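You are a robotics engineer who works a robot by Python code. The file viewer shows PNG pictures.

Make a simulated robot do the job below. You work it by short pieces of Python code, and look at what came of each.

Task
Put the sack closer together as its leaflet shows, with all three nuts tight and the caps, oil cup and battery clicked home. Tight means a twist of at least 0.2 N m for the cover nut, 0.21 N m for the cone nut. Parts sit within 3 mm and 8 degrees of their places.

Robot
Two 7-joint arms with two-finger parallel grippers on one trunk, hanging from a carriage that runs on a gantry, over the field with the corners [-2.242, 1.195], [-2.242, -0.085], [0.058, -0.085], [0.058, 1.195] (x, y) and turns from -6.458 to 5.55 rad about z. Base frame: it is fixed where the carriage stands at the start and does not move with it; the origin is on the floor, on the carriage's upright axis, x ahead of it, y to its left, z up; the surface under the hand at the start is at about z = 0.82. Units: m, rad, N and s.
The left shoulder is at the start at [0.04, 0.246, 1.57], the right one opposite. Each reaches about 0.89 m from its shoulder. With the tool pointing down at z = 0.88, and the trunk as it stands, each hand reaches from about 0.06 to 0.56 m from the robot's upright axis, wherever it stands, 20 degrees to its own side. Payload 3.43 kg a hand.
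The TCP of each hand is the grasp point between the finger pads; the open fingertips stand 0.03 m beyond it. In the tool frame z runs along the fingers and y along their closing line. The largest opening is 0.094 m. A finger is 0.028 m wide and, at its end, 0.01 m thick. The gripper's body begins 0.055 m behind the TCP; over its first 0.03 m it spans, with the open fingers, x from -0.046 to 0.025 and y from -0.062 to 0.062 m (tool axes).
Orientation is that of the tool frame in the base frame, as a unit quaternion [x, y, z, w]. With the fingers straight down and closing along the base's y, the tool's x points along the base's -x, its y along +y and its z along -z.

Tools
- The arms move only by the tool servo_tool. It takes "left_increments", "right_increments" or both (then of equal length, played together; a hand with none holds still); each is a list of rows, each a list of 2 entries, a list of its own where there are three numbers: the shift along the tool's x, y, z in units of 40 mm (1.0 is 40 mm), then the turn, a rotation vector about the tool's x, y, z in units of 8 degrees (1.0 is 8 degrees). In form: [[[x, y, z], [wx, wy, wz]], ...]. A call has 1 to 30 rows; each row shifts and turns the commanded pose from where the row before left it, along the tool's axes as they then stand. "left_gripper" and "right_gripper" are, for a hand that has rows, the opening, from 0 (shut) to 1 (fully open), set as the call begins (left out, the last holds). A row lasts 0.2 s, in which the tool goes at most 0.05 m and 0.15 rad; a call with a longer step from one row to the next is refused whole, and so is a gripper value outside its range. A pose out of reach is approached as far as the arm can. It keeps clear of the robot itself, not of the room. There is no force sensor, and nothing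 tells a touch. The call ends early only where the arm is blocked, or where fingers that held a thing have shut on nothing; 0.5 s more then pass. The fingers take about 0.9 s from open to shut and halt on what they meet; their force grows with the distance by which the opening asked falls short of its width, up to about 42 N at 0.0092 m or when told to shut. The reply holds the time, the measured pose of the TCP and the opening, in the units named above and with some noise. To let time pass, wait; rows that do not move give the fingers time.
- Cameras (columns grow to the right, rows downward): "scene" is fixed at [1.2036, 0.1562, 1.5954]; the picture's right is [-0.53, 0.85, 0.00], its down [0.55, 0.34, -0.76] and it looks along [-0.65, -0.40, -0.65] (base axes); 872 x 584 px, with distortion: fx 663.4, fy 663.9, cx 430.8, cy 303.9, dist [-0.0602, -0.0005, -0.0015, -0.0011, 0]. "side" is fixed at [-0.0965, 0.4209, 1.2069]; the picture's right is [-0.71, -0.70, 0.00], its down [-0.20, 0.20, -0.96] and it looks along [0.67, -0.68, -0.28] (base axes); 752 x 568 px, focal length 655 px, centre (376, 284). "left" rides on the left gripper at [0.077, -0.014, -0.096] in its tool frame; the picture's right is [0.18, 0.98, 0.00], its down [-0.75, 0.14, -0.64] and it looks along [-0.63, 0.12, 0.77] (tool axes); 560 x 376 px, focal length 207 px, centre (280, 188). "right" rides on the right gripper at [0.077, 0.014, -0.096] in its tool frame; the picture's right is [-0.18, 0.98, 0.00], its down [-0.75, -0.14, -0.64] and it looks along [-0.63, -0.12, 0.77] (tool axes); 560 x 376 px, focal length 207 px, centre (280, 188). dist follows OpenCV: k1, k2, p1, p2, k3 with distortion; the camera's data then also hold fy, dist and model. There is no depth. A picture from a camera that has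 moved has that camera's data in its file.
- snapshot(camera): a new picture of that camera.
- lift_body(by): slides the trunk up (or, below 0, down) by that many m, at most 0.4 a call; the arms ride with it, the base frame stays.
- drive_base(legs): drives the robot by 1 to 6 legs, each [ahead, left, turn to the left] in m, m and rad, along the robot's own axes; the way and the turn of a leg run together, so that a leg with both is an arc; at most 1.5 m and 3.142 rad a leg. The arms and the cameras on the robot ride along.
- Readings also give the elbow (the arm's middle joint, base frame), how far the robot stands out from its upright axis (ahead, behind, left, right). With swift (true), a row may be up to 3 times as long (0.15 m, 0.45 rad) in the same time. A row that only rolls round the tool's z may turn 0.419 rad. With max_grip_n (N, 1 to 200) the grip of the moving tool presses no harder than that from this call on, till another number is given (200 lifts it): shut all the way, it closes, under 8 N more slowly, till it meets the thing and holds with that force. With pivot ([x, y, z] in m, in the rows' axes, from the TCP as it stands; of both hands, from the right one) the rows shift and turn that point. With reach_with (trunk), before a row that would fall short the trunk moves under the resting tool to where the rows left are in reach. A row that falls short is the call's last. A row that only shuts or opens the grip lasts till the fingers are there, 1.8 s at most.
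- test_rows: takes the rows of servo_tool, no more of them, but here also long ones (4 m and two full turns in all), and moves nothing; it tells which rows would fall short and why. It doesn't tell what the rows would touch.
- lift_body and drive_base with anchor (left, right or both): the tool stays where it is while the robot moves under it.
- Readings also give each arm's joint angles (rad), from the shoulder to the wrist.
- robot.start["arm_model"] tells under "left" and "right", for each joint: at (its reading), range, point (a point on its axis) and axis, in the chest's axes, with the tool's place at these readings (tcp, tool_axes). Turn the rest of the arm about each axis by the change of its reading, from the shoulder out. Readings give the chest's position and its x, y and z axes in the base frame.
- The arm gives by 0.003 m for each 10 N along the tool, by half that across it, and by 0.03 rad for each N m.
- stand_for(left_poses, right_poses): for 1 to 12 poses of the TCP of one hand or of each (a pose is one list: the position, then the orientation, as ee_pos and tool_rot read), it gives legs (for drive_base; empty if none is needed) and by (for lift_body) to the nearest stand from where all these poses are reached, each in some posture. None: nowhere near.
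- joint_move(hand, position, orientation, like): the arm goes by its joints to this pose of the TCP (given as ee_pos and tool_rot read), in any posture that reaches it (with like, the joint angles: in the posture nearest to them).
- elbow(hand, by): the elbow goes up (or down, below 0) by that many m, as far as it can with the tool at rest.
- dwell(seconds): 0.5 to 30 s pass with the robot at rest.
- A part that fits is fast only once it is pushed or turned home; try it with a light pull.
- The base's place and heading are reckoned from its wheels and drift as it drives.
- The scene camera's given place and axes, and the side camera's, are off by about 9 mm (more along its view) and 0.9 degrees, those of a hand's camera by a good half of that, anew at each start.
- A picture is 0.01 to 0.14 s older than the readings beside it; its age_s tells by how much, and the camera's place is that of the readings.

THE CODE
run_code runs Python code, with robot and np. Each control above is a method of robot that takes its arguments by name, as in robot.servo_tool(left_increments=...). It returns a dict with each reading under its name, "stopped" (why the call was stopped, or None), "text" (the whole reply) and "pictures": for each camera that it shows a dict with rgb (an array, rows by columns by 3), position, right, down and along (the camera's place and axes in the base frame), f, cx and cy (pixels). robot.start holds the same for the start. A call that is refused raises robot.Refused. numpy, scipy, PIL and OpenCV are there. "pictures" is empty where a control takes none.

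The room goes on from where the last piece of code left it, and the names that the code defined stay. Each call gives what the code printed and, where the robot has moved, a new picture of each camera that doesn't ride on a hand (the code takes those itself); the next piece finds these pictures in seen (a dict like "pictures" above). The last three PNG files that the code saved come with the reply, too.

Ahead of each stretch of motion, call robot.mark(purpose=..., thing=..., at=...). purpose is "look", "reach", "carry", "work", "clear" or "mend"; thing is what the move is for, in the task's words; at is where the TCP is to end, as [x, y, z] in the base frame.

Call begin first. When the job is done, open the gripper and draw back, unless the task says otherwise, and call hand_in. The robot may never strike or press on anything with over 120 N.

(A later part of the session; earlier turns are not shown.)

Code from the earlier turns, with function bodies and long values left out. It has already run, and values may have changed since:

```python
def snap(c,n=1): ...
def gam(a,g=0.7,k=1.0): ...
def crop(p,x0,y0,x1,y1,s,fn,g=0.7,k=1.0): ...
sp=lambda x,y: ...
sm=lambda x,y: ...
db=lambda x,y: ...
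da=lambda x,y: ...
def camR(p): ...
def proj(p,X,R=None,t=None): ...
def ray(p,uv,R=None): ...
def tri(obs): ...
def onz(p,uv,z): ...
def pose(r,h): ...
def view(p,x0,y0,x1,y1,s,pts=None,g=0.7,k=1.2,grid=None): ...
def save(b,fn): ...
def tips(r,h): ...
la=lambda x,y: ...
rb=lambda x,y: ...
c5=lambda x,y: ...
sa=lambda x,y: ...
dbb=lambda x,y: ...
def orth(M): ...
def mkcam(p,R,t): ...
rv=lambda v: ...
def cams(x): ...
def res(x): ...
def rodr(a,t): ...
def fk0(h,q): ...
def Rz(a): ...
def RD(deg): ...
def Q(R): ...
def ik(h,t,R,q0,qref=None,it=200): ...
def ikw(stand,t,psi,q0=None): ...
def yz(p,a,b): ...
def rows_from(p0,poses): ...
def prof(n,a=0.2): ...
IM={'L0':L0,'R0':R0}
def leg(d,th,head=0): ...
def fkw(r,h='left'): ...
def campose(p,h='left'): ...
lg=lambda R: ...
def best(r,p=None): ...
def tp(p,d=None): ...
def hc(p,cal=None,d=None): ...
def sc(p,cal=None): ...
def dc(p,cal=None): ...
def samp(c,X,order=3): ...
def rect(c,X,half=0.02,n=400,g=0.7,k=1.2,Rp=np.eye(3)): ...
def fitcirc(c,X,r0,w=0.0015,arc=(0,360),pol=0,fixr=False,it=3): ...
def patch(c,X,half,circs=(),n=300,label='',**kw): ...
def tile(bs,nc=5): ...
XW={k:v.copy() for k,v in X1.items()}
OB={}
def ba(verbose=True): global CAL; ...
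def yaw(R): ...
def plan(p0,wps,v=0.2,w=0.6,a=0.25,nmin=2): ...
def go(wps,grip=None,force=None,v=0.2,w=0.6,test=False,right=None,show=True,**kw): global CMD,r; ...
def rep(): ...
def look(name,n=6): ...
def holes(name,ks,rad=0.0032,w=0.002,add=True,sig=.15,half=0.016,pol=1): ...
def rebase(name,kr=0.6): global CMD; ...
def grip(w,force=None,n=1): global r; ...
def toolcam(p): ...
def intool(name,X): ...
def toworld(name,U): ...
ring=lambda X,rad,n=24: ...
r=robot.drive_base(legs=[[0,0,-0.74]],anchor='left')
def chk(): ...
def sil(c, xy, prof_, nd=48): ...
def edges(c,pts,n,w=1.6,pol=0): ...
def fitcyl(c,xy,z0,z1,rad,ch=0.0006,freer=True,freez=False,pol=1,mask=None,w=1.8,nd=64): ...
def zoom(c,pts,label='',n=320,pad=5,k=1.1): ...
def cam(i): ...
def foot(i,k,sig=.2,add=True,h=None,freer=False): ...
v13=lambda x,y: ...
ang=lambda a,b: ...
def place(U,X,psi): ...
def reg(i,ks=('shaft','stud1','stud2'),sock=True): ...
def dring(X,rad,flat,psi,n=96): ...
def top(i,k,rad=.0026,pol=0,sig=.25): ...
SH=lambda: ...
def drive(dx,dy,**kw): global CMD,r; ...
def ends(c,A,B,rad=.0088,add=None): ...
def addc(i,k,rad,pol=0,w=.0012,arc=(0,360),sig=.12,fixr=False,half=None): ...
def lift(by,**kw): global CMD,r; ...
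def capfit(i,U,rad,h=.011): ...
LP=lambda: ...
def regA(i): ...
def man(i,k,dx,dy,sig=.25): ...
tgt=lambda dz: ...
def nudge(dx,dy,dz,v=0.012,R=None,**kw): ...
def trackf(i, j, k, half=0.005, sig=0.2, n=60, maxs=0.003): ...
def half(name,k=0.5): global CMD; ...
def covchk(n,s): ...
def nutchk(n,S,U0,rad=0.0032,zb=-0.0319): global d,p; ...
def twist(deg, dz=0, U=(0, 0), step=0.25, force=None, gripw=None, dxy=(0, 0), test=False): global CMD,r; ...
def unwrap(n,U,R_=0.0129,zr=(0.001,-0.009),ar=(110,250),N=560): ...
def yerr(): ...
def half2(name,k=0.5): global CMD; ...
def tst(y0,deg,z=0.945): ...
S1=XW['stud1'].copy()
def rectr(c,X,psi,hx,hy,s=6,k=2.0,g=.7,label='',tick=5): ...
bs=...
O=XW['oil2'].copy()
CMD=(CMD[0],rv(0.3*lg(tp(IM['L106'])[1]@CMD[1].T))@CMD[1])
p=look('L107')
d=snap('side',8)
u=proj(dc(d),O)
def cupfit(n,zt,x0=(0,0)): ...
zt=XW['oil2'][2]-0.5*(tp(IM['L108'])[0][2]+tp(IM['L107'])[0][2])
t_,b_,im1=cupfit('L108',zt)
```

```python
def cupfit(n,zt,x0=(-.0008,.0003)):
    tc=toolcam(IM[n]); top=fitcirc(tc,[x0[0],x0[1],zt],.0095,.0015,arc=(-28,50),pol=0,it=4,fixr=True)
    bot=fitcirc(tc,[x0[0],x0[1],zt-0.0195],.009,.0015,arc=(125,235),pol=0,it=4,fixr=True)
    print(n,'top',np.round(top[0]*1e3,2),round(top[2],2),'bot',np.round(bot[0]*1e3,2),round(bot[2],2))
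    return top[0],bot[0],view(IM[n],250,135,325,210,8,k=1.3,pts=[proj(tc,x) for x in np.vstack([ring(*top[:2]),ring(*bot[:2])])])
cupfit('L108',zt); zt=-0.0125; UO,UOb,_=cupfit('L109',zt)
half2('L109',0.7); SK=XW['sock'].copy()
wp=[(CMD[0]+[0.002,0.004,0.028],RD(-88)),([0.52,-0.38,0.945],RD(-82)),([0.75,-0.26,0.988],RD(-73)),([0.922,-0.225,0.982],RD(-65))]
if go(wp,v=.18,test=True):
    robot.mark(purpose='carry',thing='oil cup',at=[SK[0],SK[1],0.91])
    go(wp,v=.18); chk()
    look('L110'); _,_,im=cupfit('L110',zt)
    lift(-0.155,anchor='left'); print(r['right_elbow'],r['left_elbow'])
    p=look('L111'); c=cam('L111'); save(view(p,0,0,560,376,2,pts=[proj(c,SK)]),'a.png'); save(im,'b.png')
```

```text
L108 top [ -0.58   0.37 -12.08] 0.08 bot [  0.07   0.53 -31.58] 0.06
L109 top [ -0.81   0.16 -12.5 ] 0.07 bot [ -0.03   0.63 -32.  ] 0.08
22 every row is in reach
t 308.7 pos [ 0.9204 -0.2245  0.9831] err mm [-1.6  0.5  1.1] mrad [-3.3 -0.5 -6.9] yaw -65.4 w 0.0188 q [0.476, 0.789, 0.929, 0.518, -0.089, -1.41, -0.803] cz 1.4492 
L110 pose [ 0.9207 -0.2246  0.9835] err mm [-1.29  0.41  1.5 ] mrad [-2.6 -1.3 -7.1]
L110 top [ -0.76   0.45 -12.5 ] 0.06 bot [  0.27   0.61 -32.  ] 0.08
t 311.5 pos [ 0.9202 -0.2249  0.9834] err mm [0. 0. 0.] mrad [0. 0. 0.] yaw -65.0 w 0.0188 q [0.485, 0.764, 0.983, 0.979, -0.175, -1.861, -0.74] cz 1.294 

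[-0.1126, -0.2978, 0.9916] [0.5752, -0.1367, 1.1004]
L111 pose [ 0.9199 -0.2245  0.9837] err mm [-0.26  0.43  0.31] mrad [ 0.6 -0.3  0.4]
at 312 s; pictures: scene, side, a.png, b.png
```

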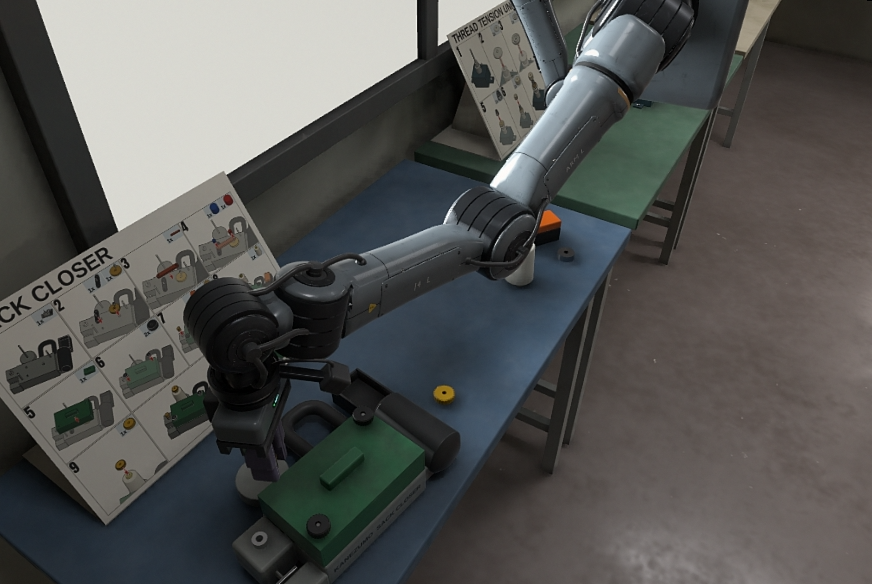

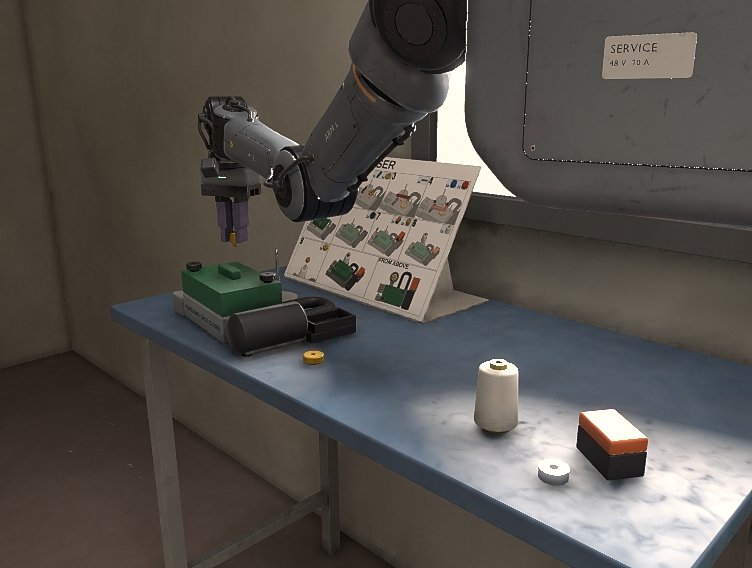

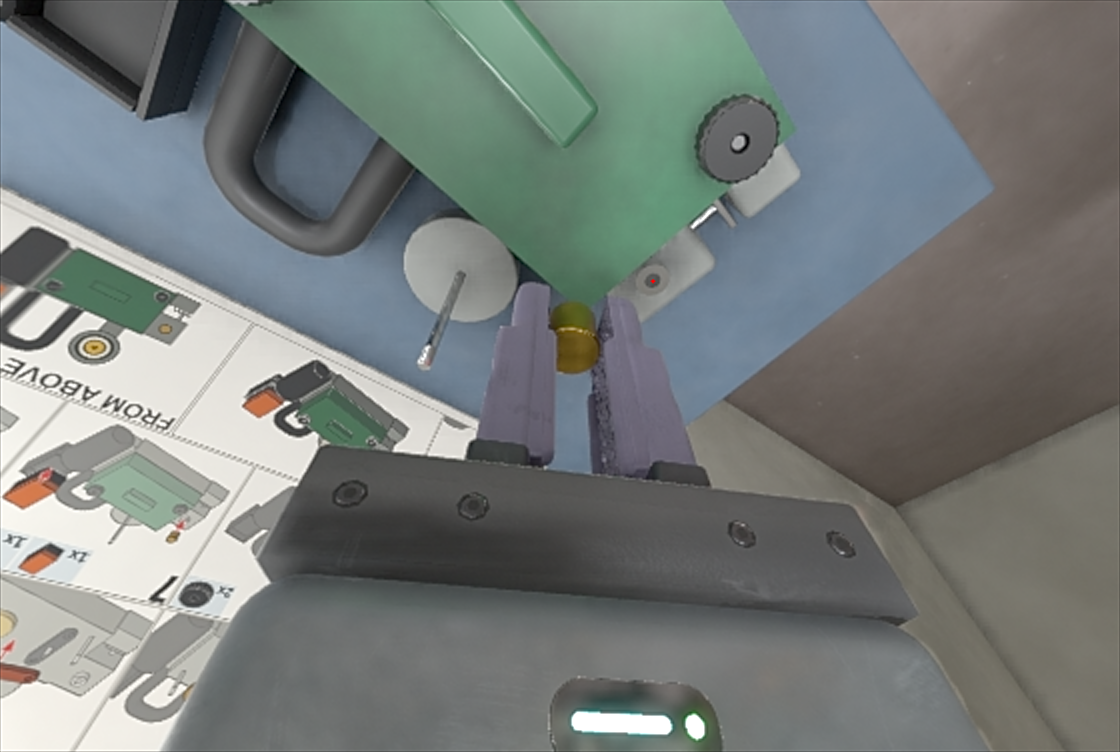

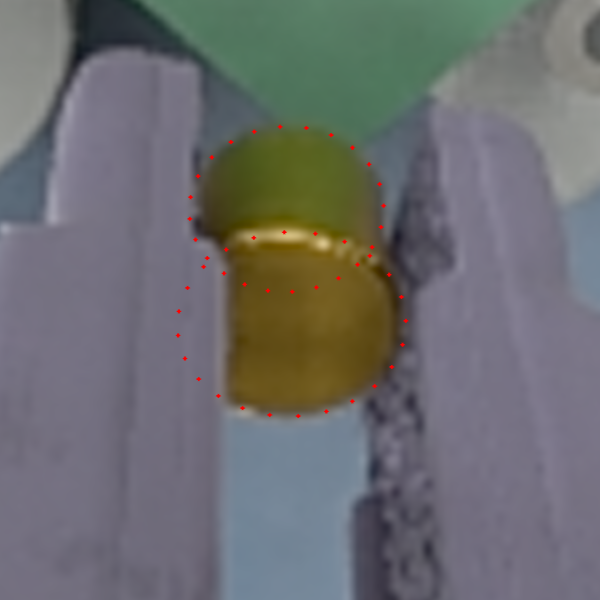

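```python
UT=np.array([-0.0005,0.0003,-0.0395])
T,R=place(UT,SK,-12); T[2]=0.995
wp=[([0.958,-0.217,0.99],RD(-45)),(T,R)]
if go(wp,v=.08,w=.6,test=True):
    go(wp,v=.08,w=.6); chk(); c0=CMD; z0=r['chest position'][2]
    lift(-0.052); print(r['right_elbow'],r['left_elbow'])
    p=look('L112'); b=addc('L112','sock',.0091,pol=-1,arc=(60,300)); ba(False); _,_,im=cupfit('L112',zt)
    print((toworld('L112',UT)-XW['sock'])*1e3, lg(tp(IM['L112'])[1]@R.T)*1e3)
    s=snap('scene',8); cs=sc(s); u=proj(cs,SK+[0,0,.02])
    save(np.hstack([view(p,250,105,325,180,8,pts=[proj(cam('L112'),SK)]),view(s,int(u[0])-30,int(u[1])-30,int(u[0])+30,int(u[1])+30,10,k=1.8,pts=[proj(cs,SK),proj(cs,toworld('L112',UT))])]),'a.png')
```

```text
10 every row is in reach
t 313.9 pos [ 0.9704 -0.2135  0.9944] err mm [ 0.2  1.2 -0.6] mrad [-2.1 -2.2  1.1] yaw -11.9 w 0.0188 q [0.728, 0.97, 0.724, 0.536, 0.22, -1.67, -0.175] cz 1.294 
t 315.1 pos [ 0.9708 -0.2141  0.9437] err mm [0. 0. 0.] mrad [0. 0. 0.] yaw -12.1 w 0.0188 q [0.749, 0.974, 0.702, 0.515, 0.284, -1.662, -0.236] cz 1.2434 

[-0.1147, -0.2966, 0.9431] [0.6185, -0.1402, 1.1298]
L112 pose [ 0.9708 -0.2138  0.9435] err mm [-0.05  0.29 -0.21] mrad [0.2 0.1 0.1]
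L112 sock [ 0.9696 -0.2141  0.8778] [-0.18  0.28] 9.1 0.09
L112 top [ -0.56   0.22 -12.5 ] 0.05 bot [  0.29   0.65 -32.  ] 0.06
[ 0.8037  0.5595 26.2681] [-2.5719 -1.977  -1.3558]
at 315 s; pictures: scene, side, a.png
```

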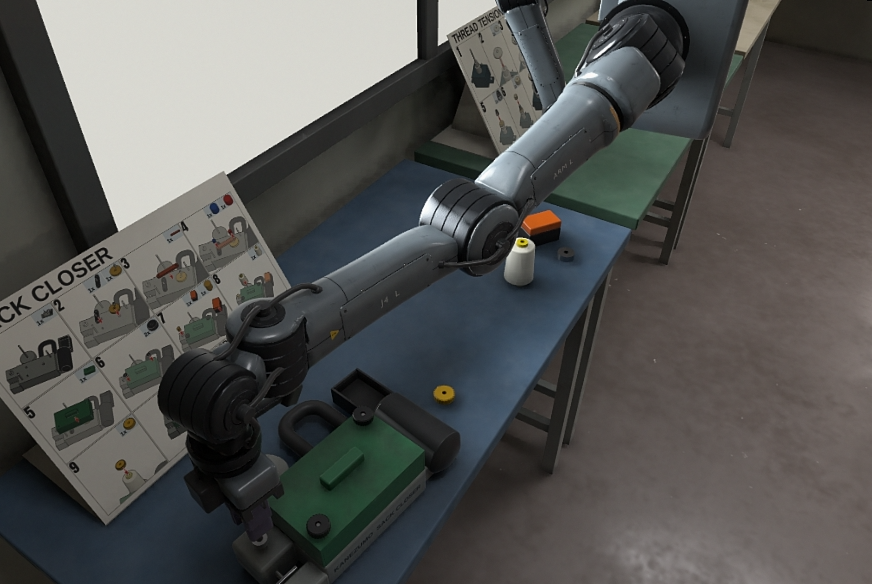

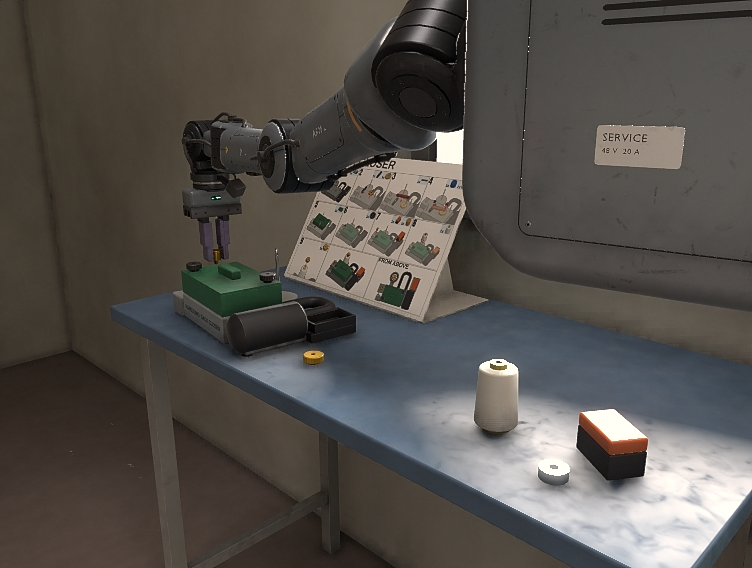

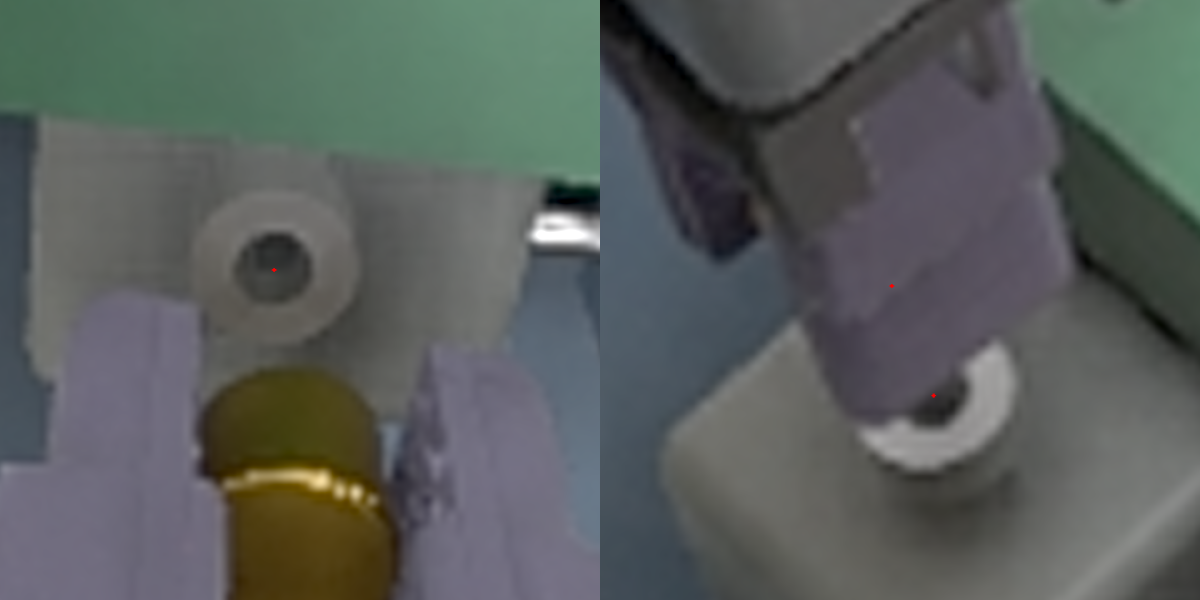

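```python
UT=np.array([-0.00035,0.0003,-0.0395]); SK=XW['sock'].copy()
T,R=place(UT,SK+[0,0,0.002],-12)
go([(T+[0,0,0.01],R),(T,R)],v=.035); chk()
def cupchk(n,sock=True):
    global p,s
    p=look(n)
    if sock: addc(n,'sock',.0091,pol=-1,arc=(110,230),fixr=True,w=.001); ba(False)
    t_,b_,im=cupfit(n,zt)
    print('tip-sock',(toworld(n,UT)-XW['sock'])*1e3, lg(tp(IM[n])[1]@RD(-12).T)*1e3)
    s=snap('scene',8); cs=sc(s); u=proj(cs,SK+[0,0,.01])
    save(np.hstack([view(p,250,120,325,195,8,k=1.6,pts=[proj(cam(n),x) for x in ring(SK,.0091)[::2]]),view(s,int(u[0])-30,int(u[1])-30,int(u[0])+30,int(u[1])+30,10,k=1.8,pts=[proj(cs,SK)])]),'a.png')
cupchk('L113')
```

```text
t 316.5 pos [ 0.9703 -0.2161  0.9178] err mm [ 0.3 -1.4 -1.5] mrad [4.7 1.7 0.2] yaw -12.0 w 0.0188 q [0.764, 0.976, 0.703, 0.429, 0.257, -1.587, -0.211] cz 1.2433 
L113 pose [ 0.9699 -0.2157  0.9177] err mm [-0.13 -1.01 -1.6 ] mrad [5.1 1.7 0.2]
L113 sock [ 0.969  -0.2146  0.8778] [-0.75 -0.32] 9.1 0.17
L113 top [ -0.56   0.25 -12.5 ] 0.07 bot [  0.09   0.7  -32.  ] 0.09
tip-sock [ 0.3472 -0.5204  0.6766] [5.1436 1.6671 0.2146]
at 317 s; pictures: scene, side, a.png
```

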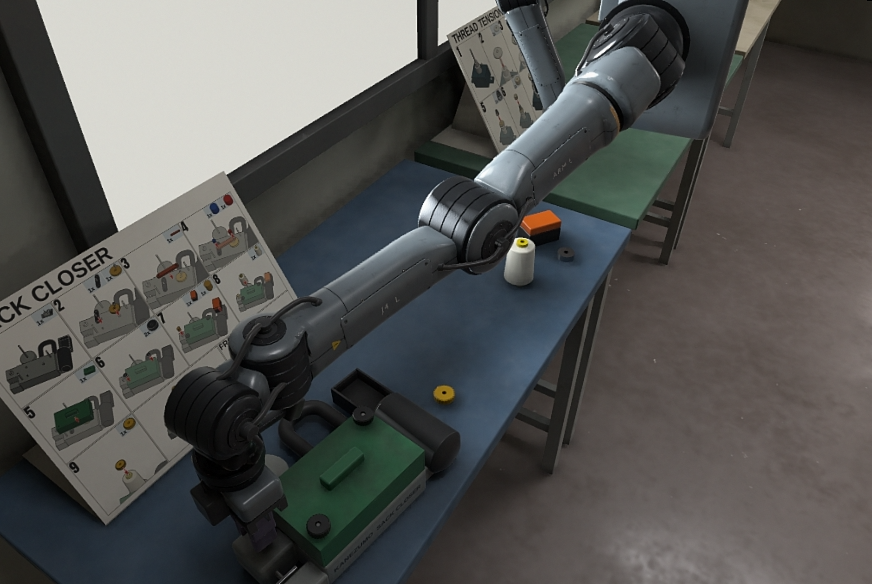

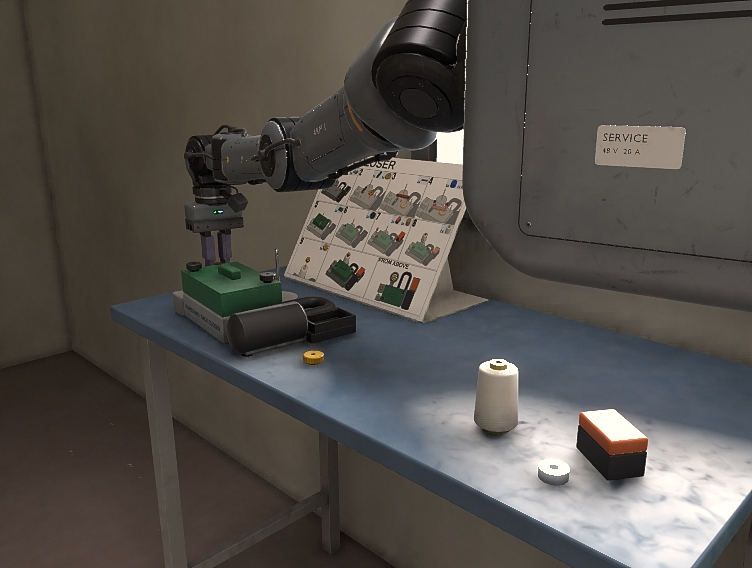

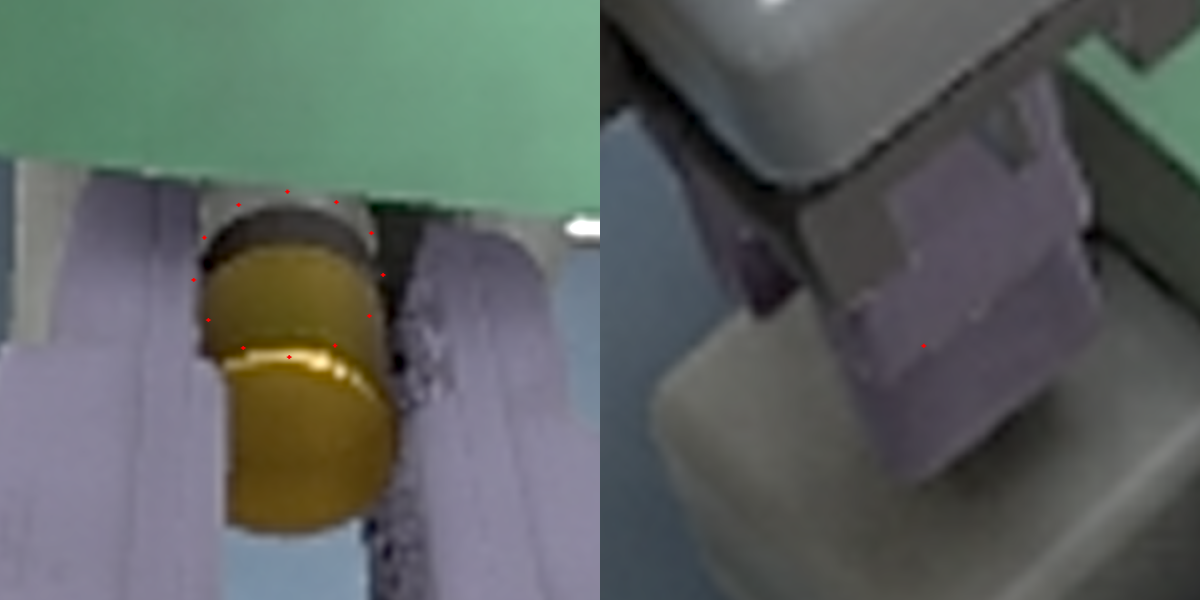

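```python
del OB['L113','sock']
XW['nB1']=np.array([S1[0],S1[1],0.9218]); bs=[]
for n in ('L110','L111','L112','L113'):
    bs.append(addc(n,'nB1',.0125,pol=1,w=.0015))
ba(False); print(XW['nB1'],(toworld('L113',UT)-XW['sock'])*1e3,(toworld('L112',UT)-XW['sock'])*1e3)
for n in ('L110','L111','L112','L113'):
    bs.append(patch(cam(n),XW['sock'],.016,[(XW['sock'],.0091)],n=300,label=n,k=2))
save(tile(bs,4),'a.png'); save(view(IM['L113'],0,0,560,376,2,pts=[proj(cam('L113'),XW[k]) for k in ('spin','spinb','nB1','nA2')]),'b.png')
```

```text
L110 nB1 [ 0.9373 -0.1472  0.9218] [0.62 0.25] 12.76 0.22
L111 nB1 [ 0.9367 -0.1474  0.9218] [0.09 0.03] 12.75 0.21
L112 nB1 [ 0.937  -0.1469  0.9218] [0.37 0.53] 12.71 0.17
L113 nB1 [ 0.9381 -0.1467  0.9218] [1.44 0.71] 12.6 0.15
[ 0.9369 -0.1473  0.9223] [-0.4982 -0.5254  0.4466] [ 1.0274  0.5024 26.1401]
at 317 s; pictures: a.png, b.png
```

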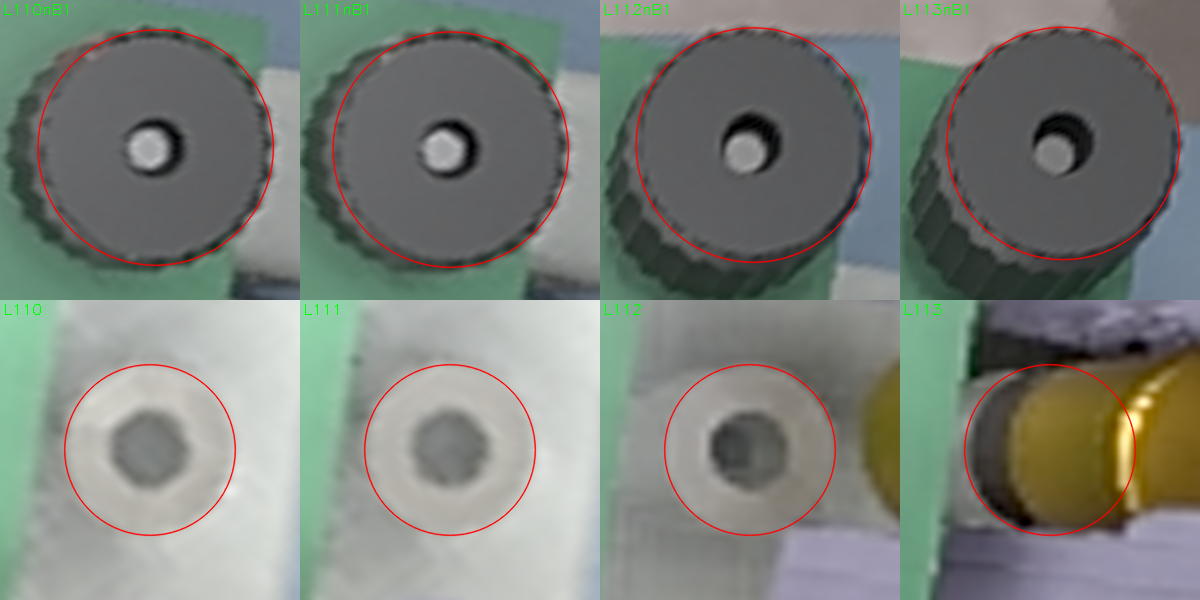

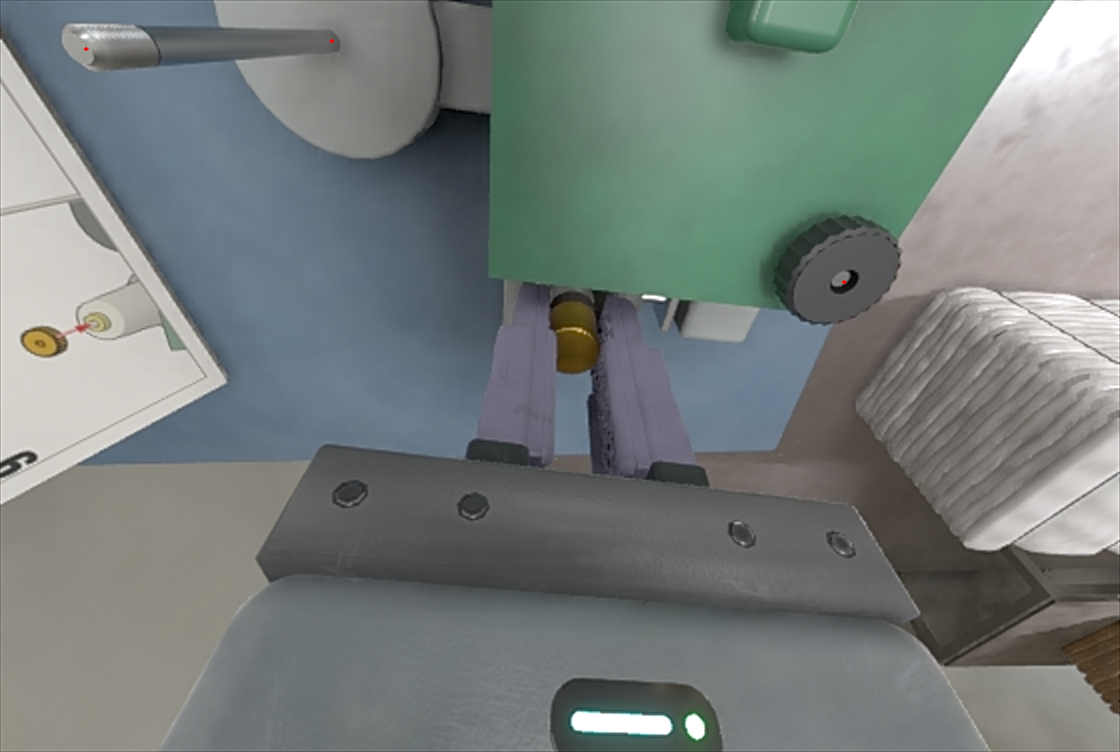

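```python
CMD=(CMD[0]+[0,0,-0.0015],CMD[1])
go([(CMD[0]+[0.0005,0.0005,-0.0005],CMD[1]),(CMD[0]+[0.0005,0.0005,-0.008],CMD[1])],v=.008,grip=0,force=30); chk()
cupchk('L114',False); addc('L114','nB1',.0125,pol=1,w=.0015); ba(False); print((toworld('L114',UT)-XW['sock'])*1e3)
```

```text
t 318.0 pos [ 0.97   -0.2148  0.9121] err mm [-0.5 -0.6  2.3] mrad [ 2.8  3.6 -0. ] yaw -12.0 w 0.0187 q [0.775, 0.981, 0.703, 0.396, 0.243, -1.562, -0.201] cz 1.2434 
L114 pose [ 0.9699 -0.2148  0.9114] err mm [-0.61 -0.56  1.56] mrad [ 2.3  4.  -0.1]
L114 top [ -0.63   0.28 -12.5 ] 0.07 bot [ -0.85   0.8  -32.  ] 0.18
tip-sock [-0.2797  0.0514 -5.9312] [ 2.275   3.9663 -0.0877]
L114 nB1 [ 0.9368 -0.1468  0.9223] [-0.02  0.45] 12.5 0.15
[-0.1703 -0.188  -6.0469]
at 318 s; pictures: scene, side, a.png
```

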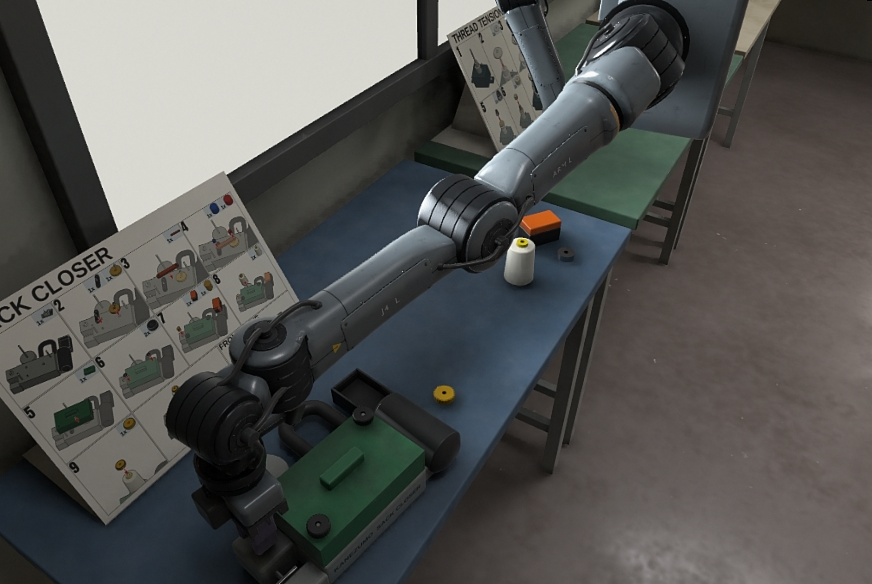

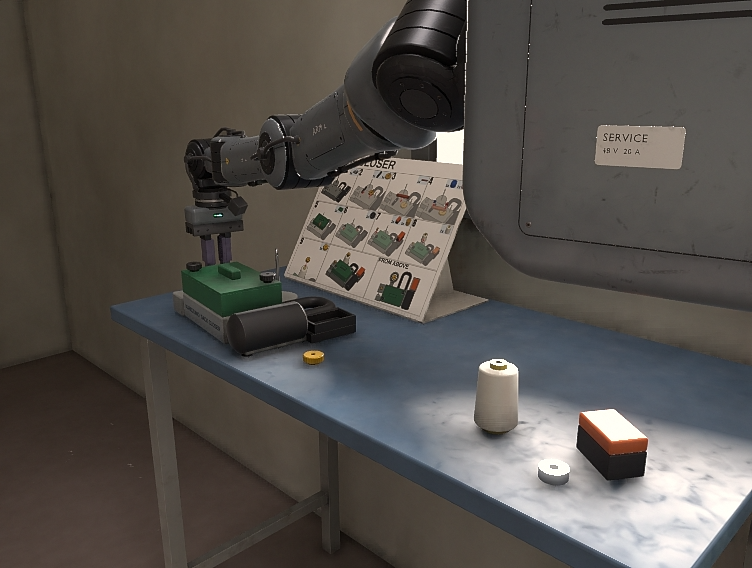

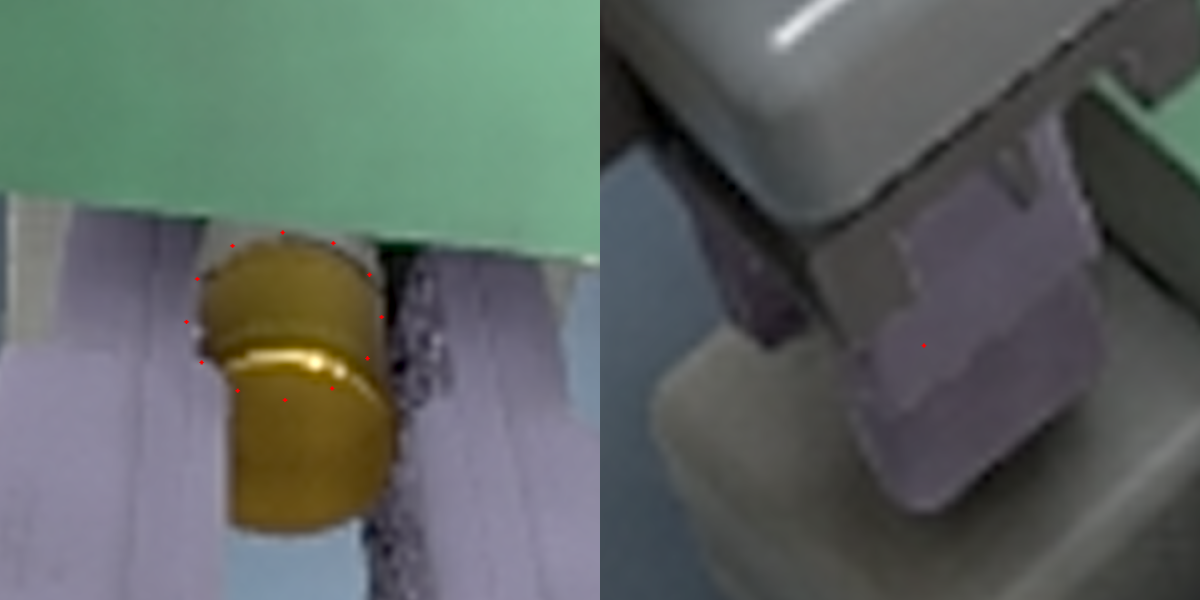

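```python
robot.mark(purpose='work',thing='oil cup: press it home',at=[SK[0],SK[1],0.910])
nudge(0,0,-0.007,v=.008)
cupchk('L115',False); addc('L115','nB1',.0125,pol=1,w=.0015); ba(False); print((toworld('L115',UT)-XW['sock'])*1e3)
```

```text
t 319.4 pos [ 0.9711 -0.2147  0.9087] err mm [ 0.6 -0.5  5.9] mrad [2.7 6.3 0.5] yaw -12.0 w 0.0186 q [0.792, 0.99, 0.695, 0.363, 0.225, -1.545, -0.185] cz 1.2434 
L115 pose [ 0.9706 -0.2145  0.9084] err mm [ 0.05 -0.3   5.61] mrad [ 3.1  6.8 -0.2]
L115 top [ -0.34   0.57 -12.5 ] 0.07 bot [ -0.2   0.9 -32. ] 0.12
tip-sock [ 0.2754  0.3294 -8.8892] [ 3.0991  6.7844 -0.1502]
L115 nB1 [ 0.9366 -0.147   0.9226] [-0.11  0.31] 12.4 0.13
[ 0.4228  0.1441 -8.9523]
at 319 s; pictures: scene, side, a.png
```

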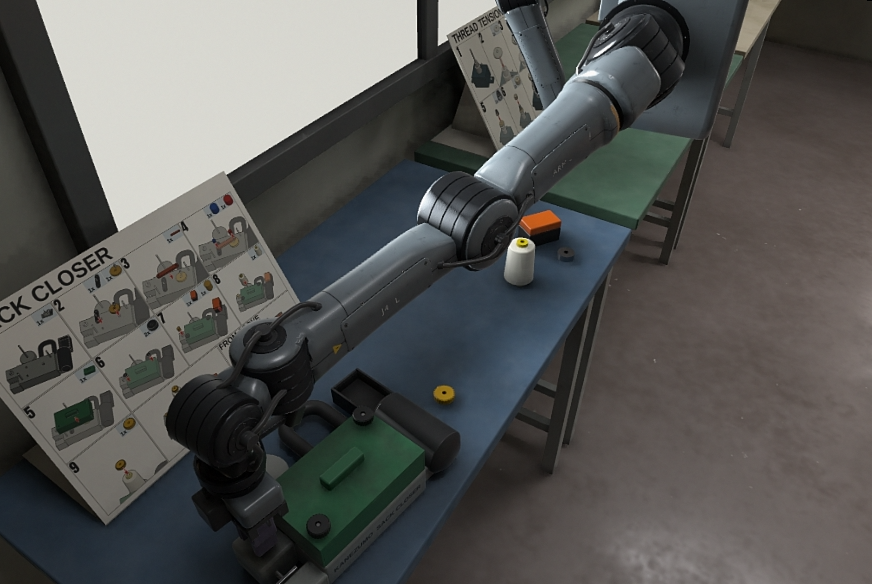

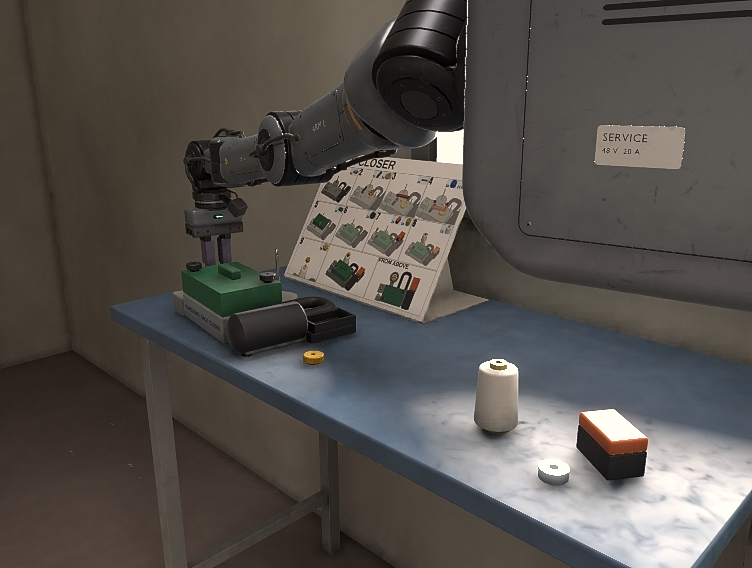

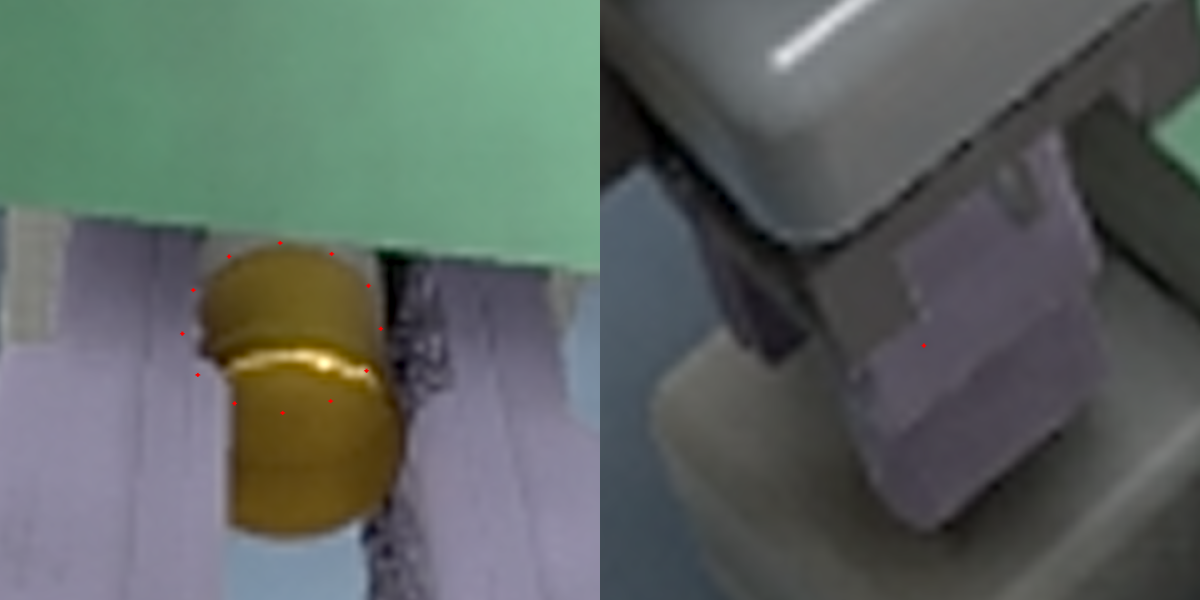

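```python
nudge(-0.0002,0,-0.0035,v=.008)
cupchk('L116',False); addc('L116','nB1',.0125,pol=1,w=.0015); ba(False); print((toworld('L116',UT)-XW['sock'])*1e3)
```

```text
t 320.5 pos [ 0.9716 -0.2146  0.9062] err mm [ 1.2 -0.4  6.9] mrad [ 2.2  3.6 -0.8] yaw -12.0 w 0.0186 q [0.796, 0.993, 0.695, 0.349, 0.218, -1.531, -0.18] cz 1.2434 
L116 pose [ 0.9717 -0.2147  0.9055] err mm [ 1.34 -0.49  6.2 ] mrad [ 2.5  4.  -0.8]
L116 top [  0.58   0.89 -12.5 ] 0.08 bot [  0.17   0.84 -32.  ] 0.08
tip-sock [  1.4802   0.1107 -11.7948] [ 2.5193  4.0391 -0.7858]
L116 nB1 [ 0.9365 -0.1476  0.9227] [-0.19 -0.21] 12.38 0.17
[  1.5758   0.1816 -11.6849]
at 321 s; pictures: scene, side, a.png
```

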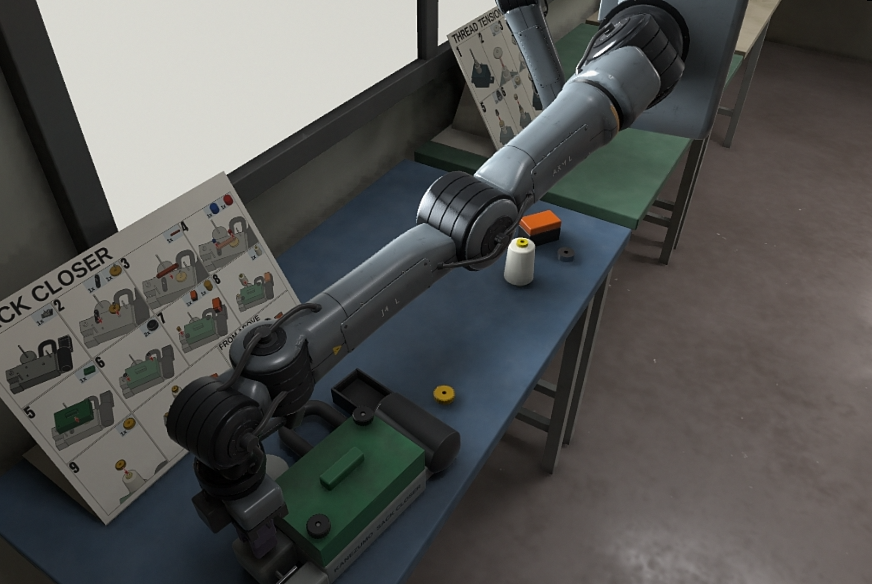

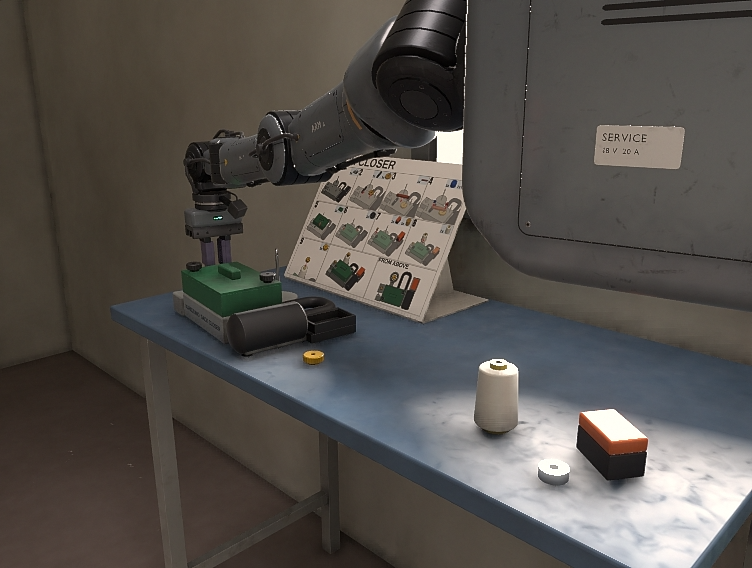

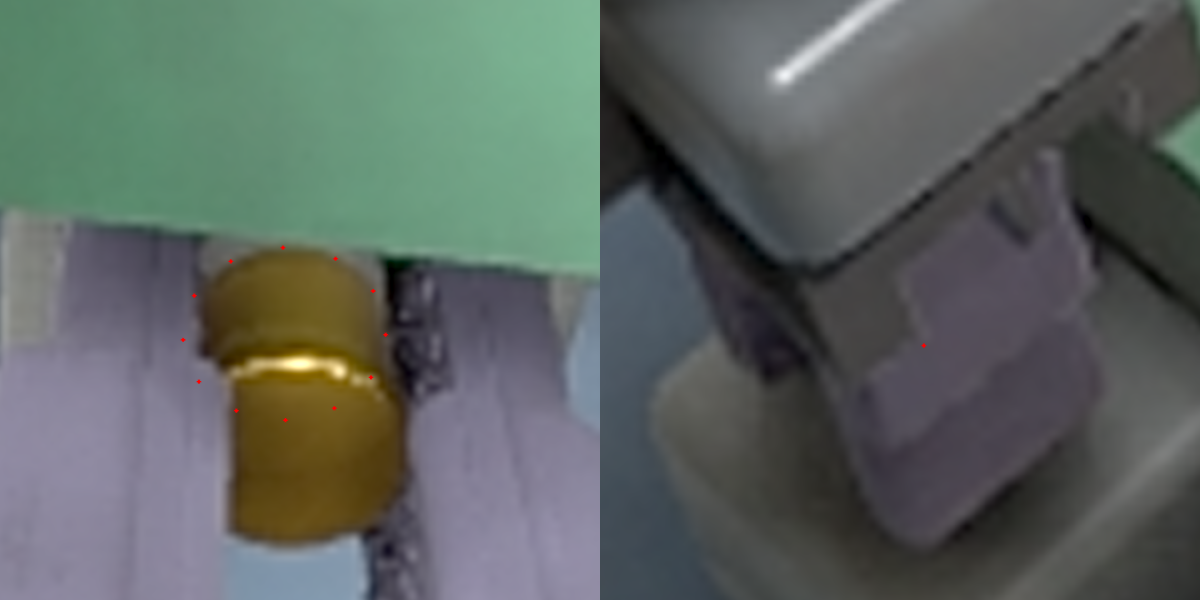

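```python
def cupz(n):
    c=cam(n); t_=cupfit(n,zt,(cupz.x,0.0005))[0]; u=proj(toolcam(IM[n]),t_); a=onz(c,u,0.90); b=onz(c,u,0.89); dv=(a-b)[:2]
    k=np.dot(XW['sock'][:2]-b[:2],dv)/np.dot(dv,dv); print(n,'cup top z',round(0.89+0.01*k,4),'side',np.round((b[:2]+k*dv-XW['sock'][:2])*1e3,2),'tcp z',tp(IM[n])[0][2])
cupz.x=0
for n in ('L114','L115','L116'): cupz(n)
robot.mark(purpose='work',thing='oil cup: check it with a light pull',at=[SK[0],SK[1],0.911])
nudge(0,0,0.005,v=.012)
grip(0,5)
nudge(0,0,0.008,v=.008)
cupchk('L117',False); addc('L117','nB1',.0125,pol=1,w=.0015); ba(False); cupz.x=-0.001; cupz('L117')
```

```text
L114 top [ -0.63   0.27 -12.5 ] 0.07 bot [ -0.84   0.8  -32.  ] 0.18
L114 cup top z 0.8983 side [ 0.   -0.18] tcp z 0.9112510560611811
L115 top [ -0.33   0.56 -12.5 ] 0.06 bot [ -0.19   0.88 -32.  ] 0.11
L115 cup top z 0.8968 side [-0.01  0.28] tcp z 0.9083175838550194
L116 top [  0.58   0.89 -12.5 ] 0.08 bot [  0.16   0.86 -32.  ] 0.07
L116 cup top z 0.8968 side [-0.01  0.42] tcp z 0.9056081040073812
t 321.6 pos [ 0.9715 -0.2147  0.906 ] err mm [ 1.2 -0.5  1.7] mrad [ 3.  -0.5 -1.2] yaw -12.1 w 0.0184 q [0.775, 0.981, 0.709, 0.379, 0.237, -1.541, -0.197] cz 1.2433 
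t 322.2 pos [ 0.9715 -0.2145  0.9062] err mm [ 1.2 -0.3  1.9] mrad [ 0.3 -4.1 -0.3] yaw -12.0 w 0.0192 q [0.771, 0.979, 0.712, 0.386, 0.243, -1.541, -0.201] cz 1.2435 
t 323.8 pos [ 0.9691 -0.2142  0.9115] err mm [-1.2  0.  -0.8] mrad [ 0.3  0.1 -2.5] yaw -12.1 w 0.0193 q [0.756, 0.97, 0.717, 0.426, 0.26, -1.573, -0.216] cz 1.2433 
L117 pose [ 0.9687 -0.2144  0.9106] err mm [-1.58 -0.19 -1.7 ] mrad [ 1.3 -0.1 -2.1]
L117 top [ -0.49   0.01 -12.5 ] 0.05 bot [  0.42   0.21 -32.  ] 0.11
tip-sock [-1.2731  0.363  -6.7015] [ 1.2754 -0.1162 -2.0615]
L117 nB1 [ 0.9366 -0.1475  0.9226] [-0.09 -0.17] 12.38 0.16
L117 top [ -0.49   0.01 -12.5 ] 0.05 bot [  0.42   0.21 -32.  ] 0.1
L117 cup top z 0.8962 side [-0.    0.18] tcp z 0.9106715570891057
at 324 s; pictures: scene, side, a.png
```

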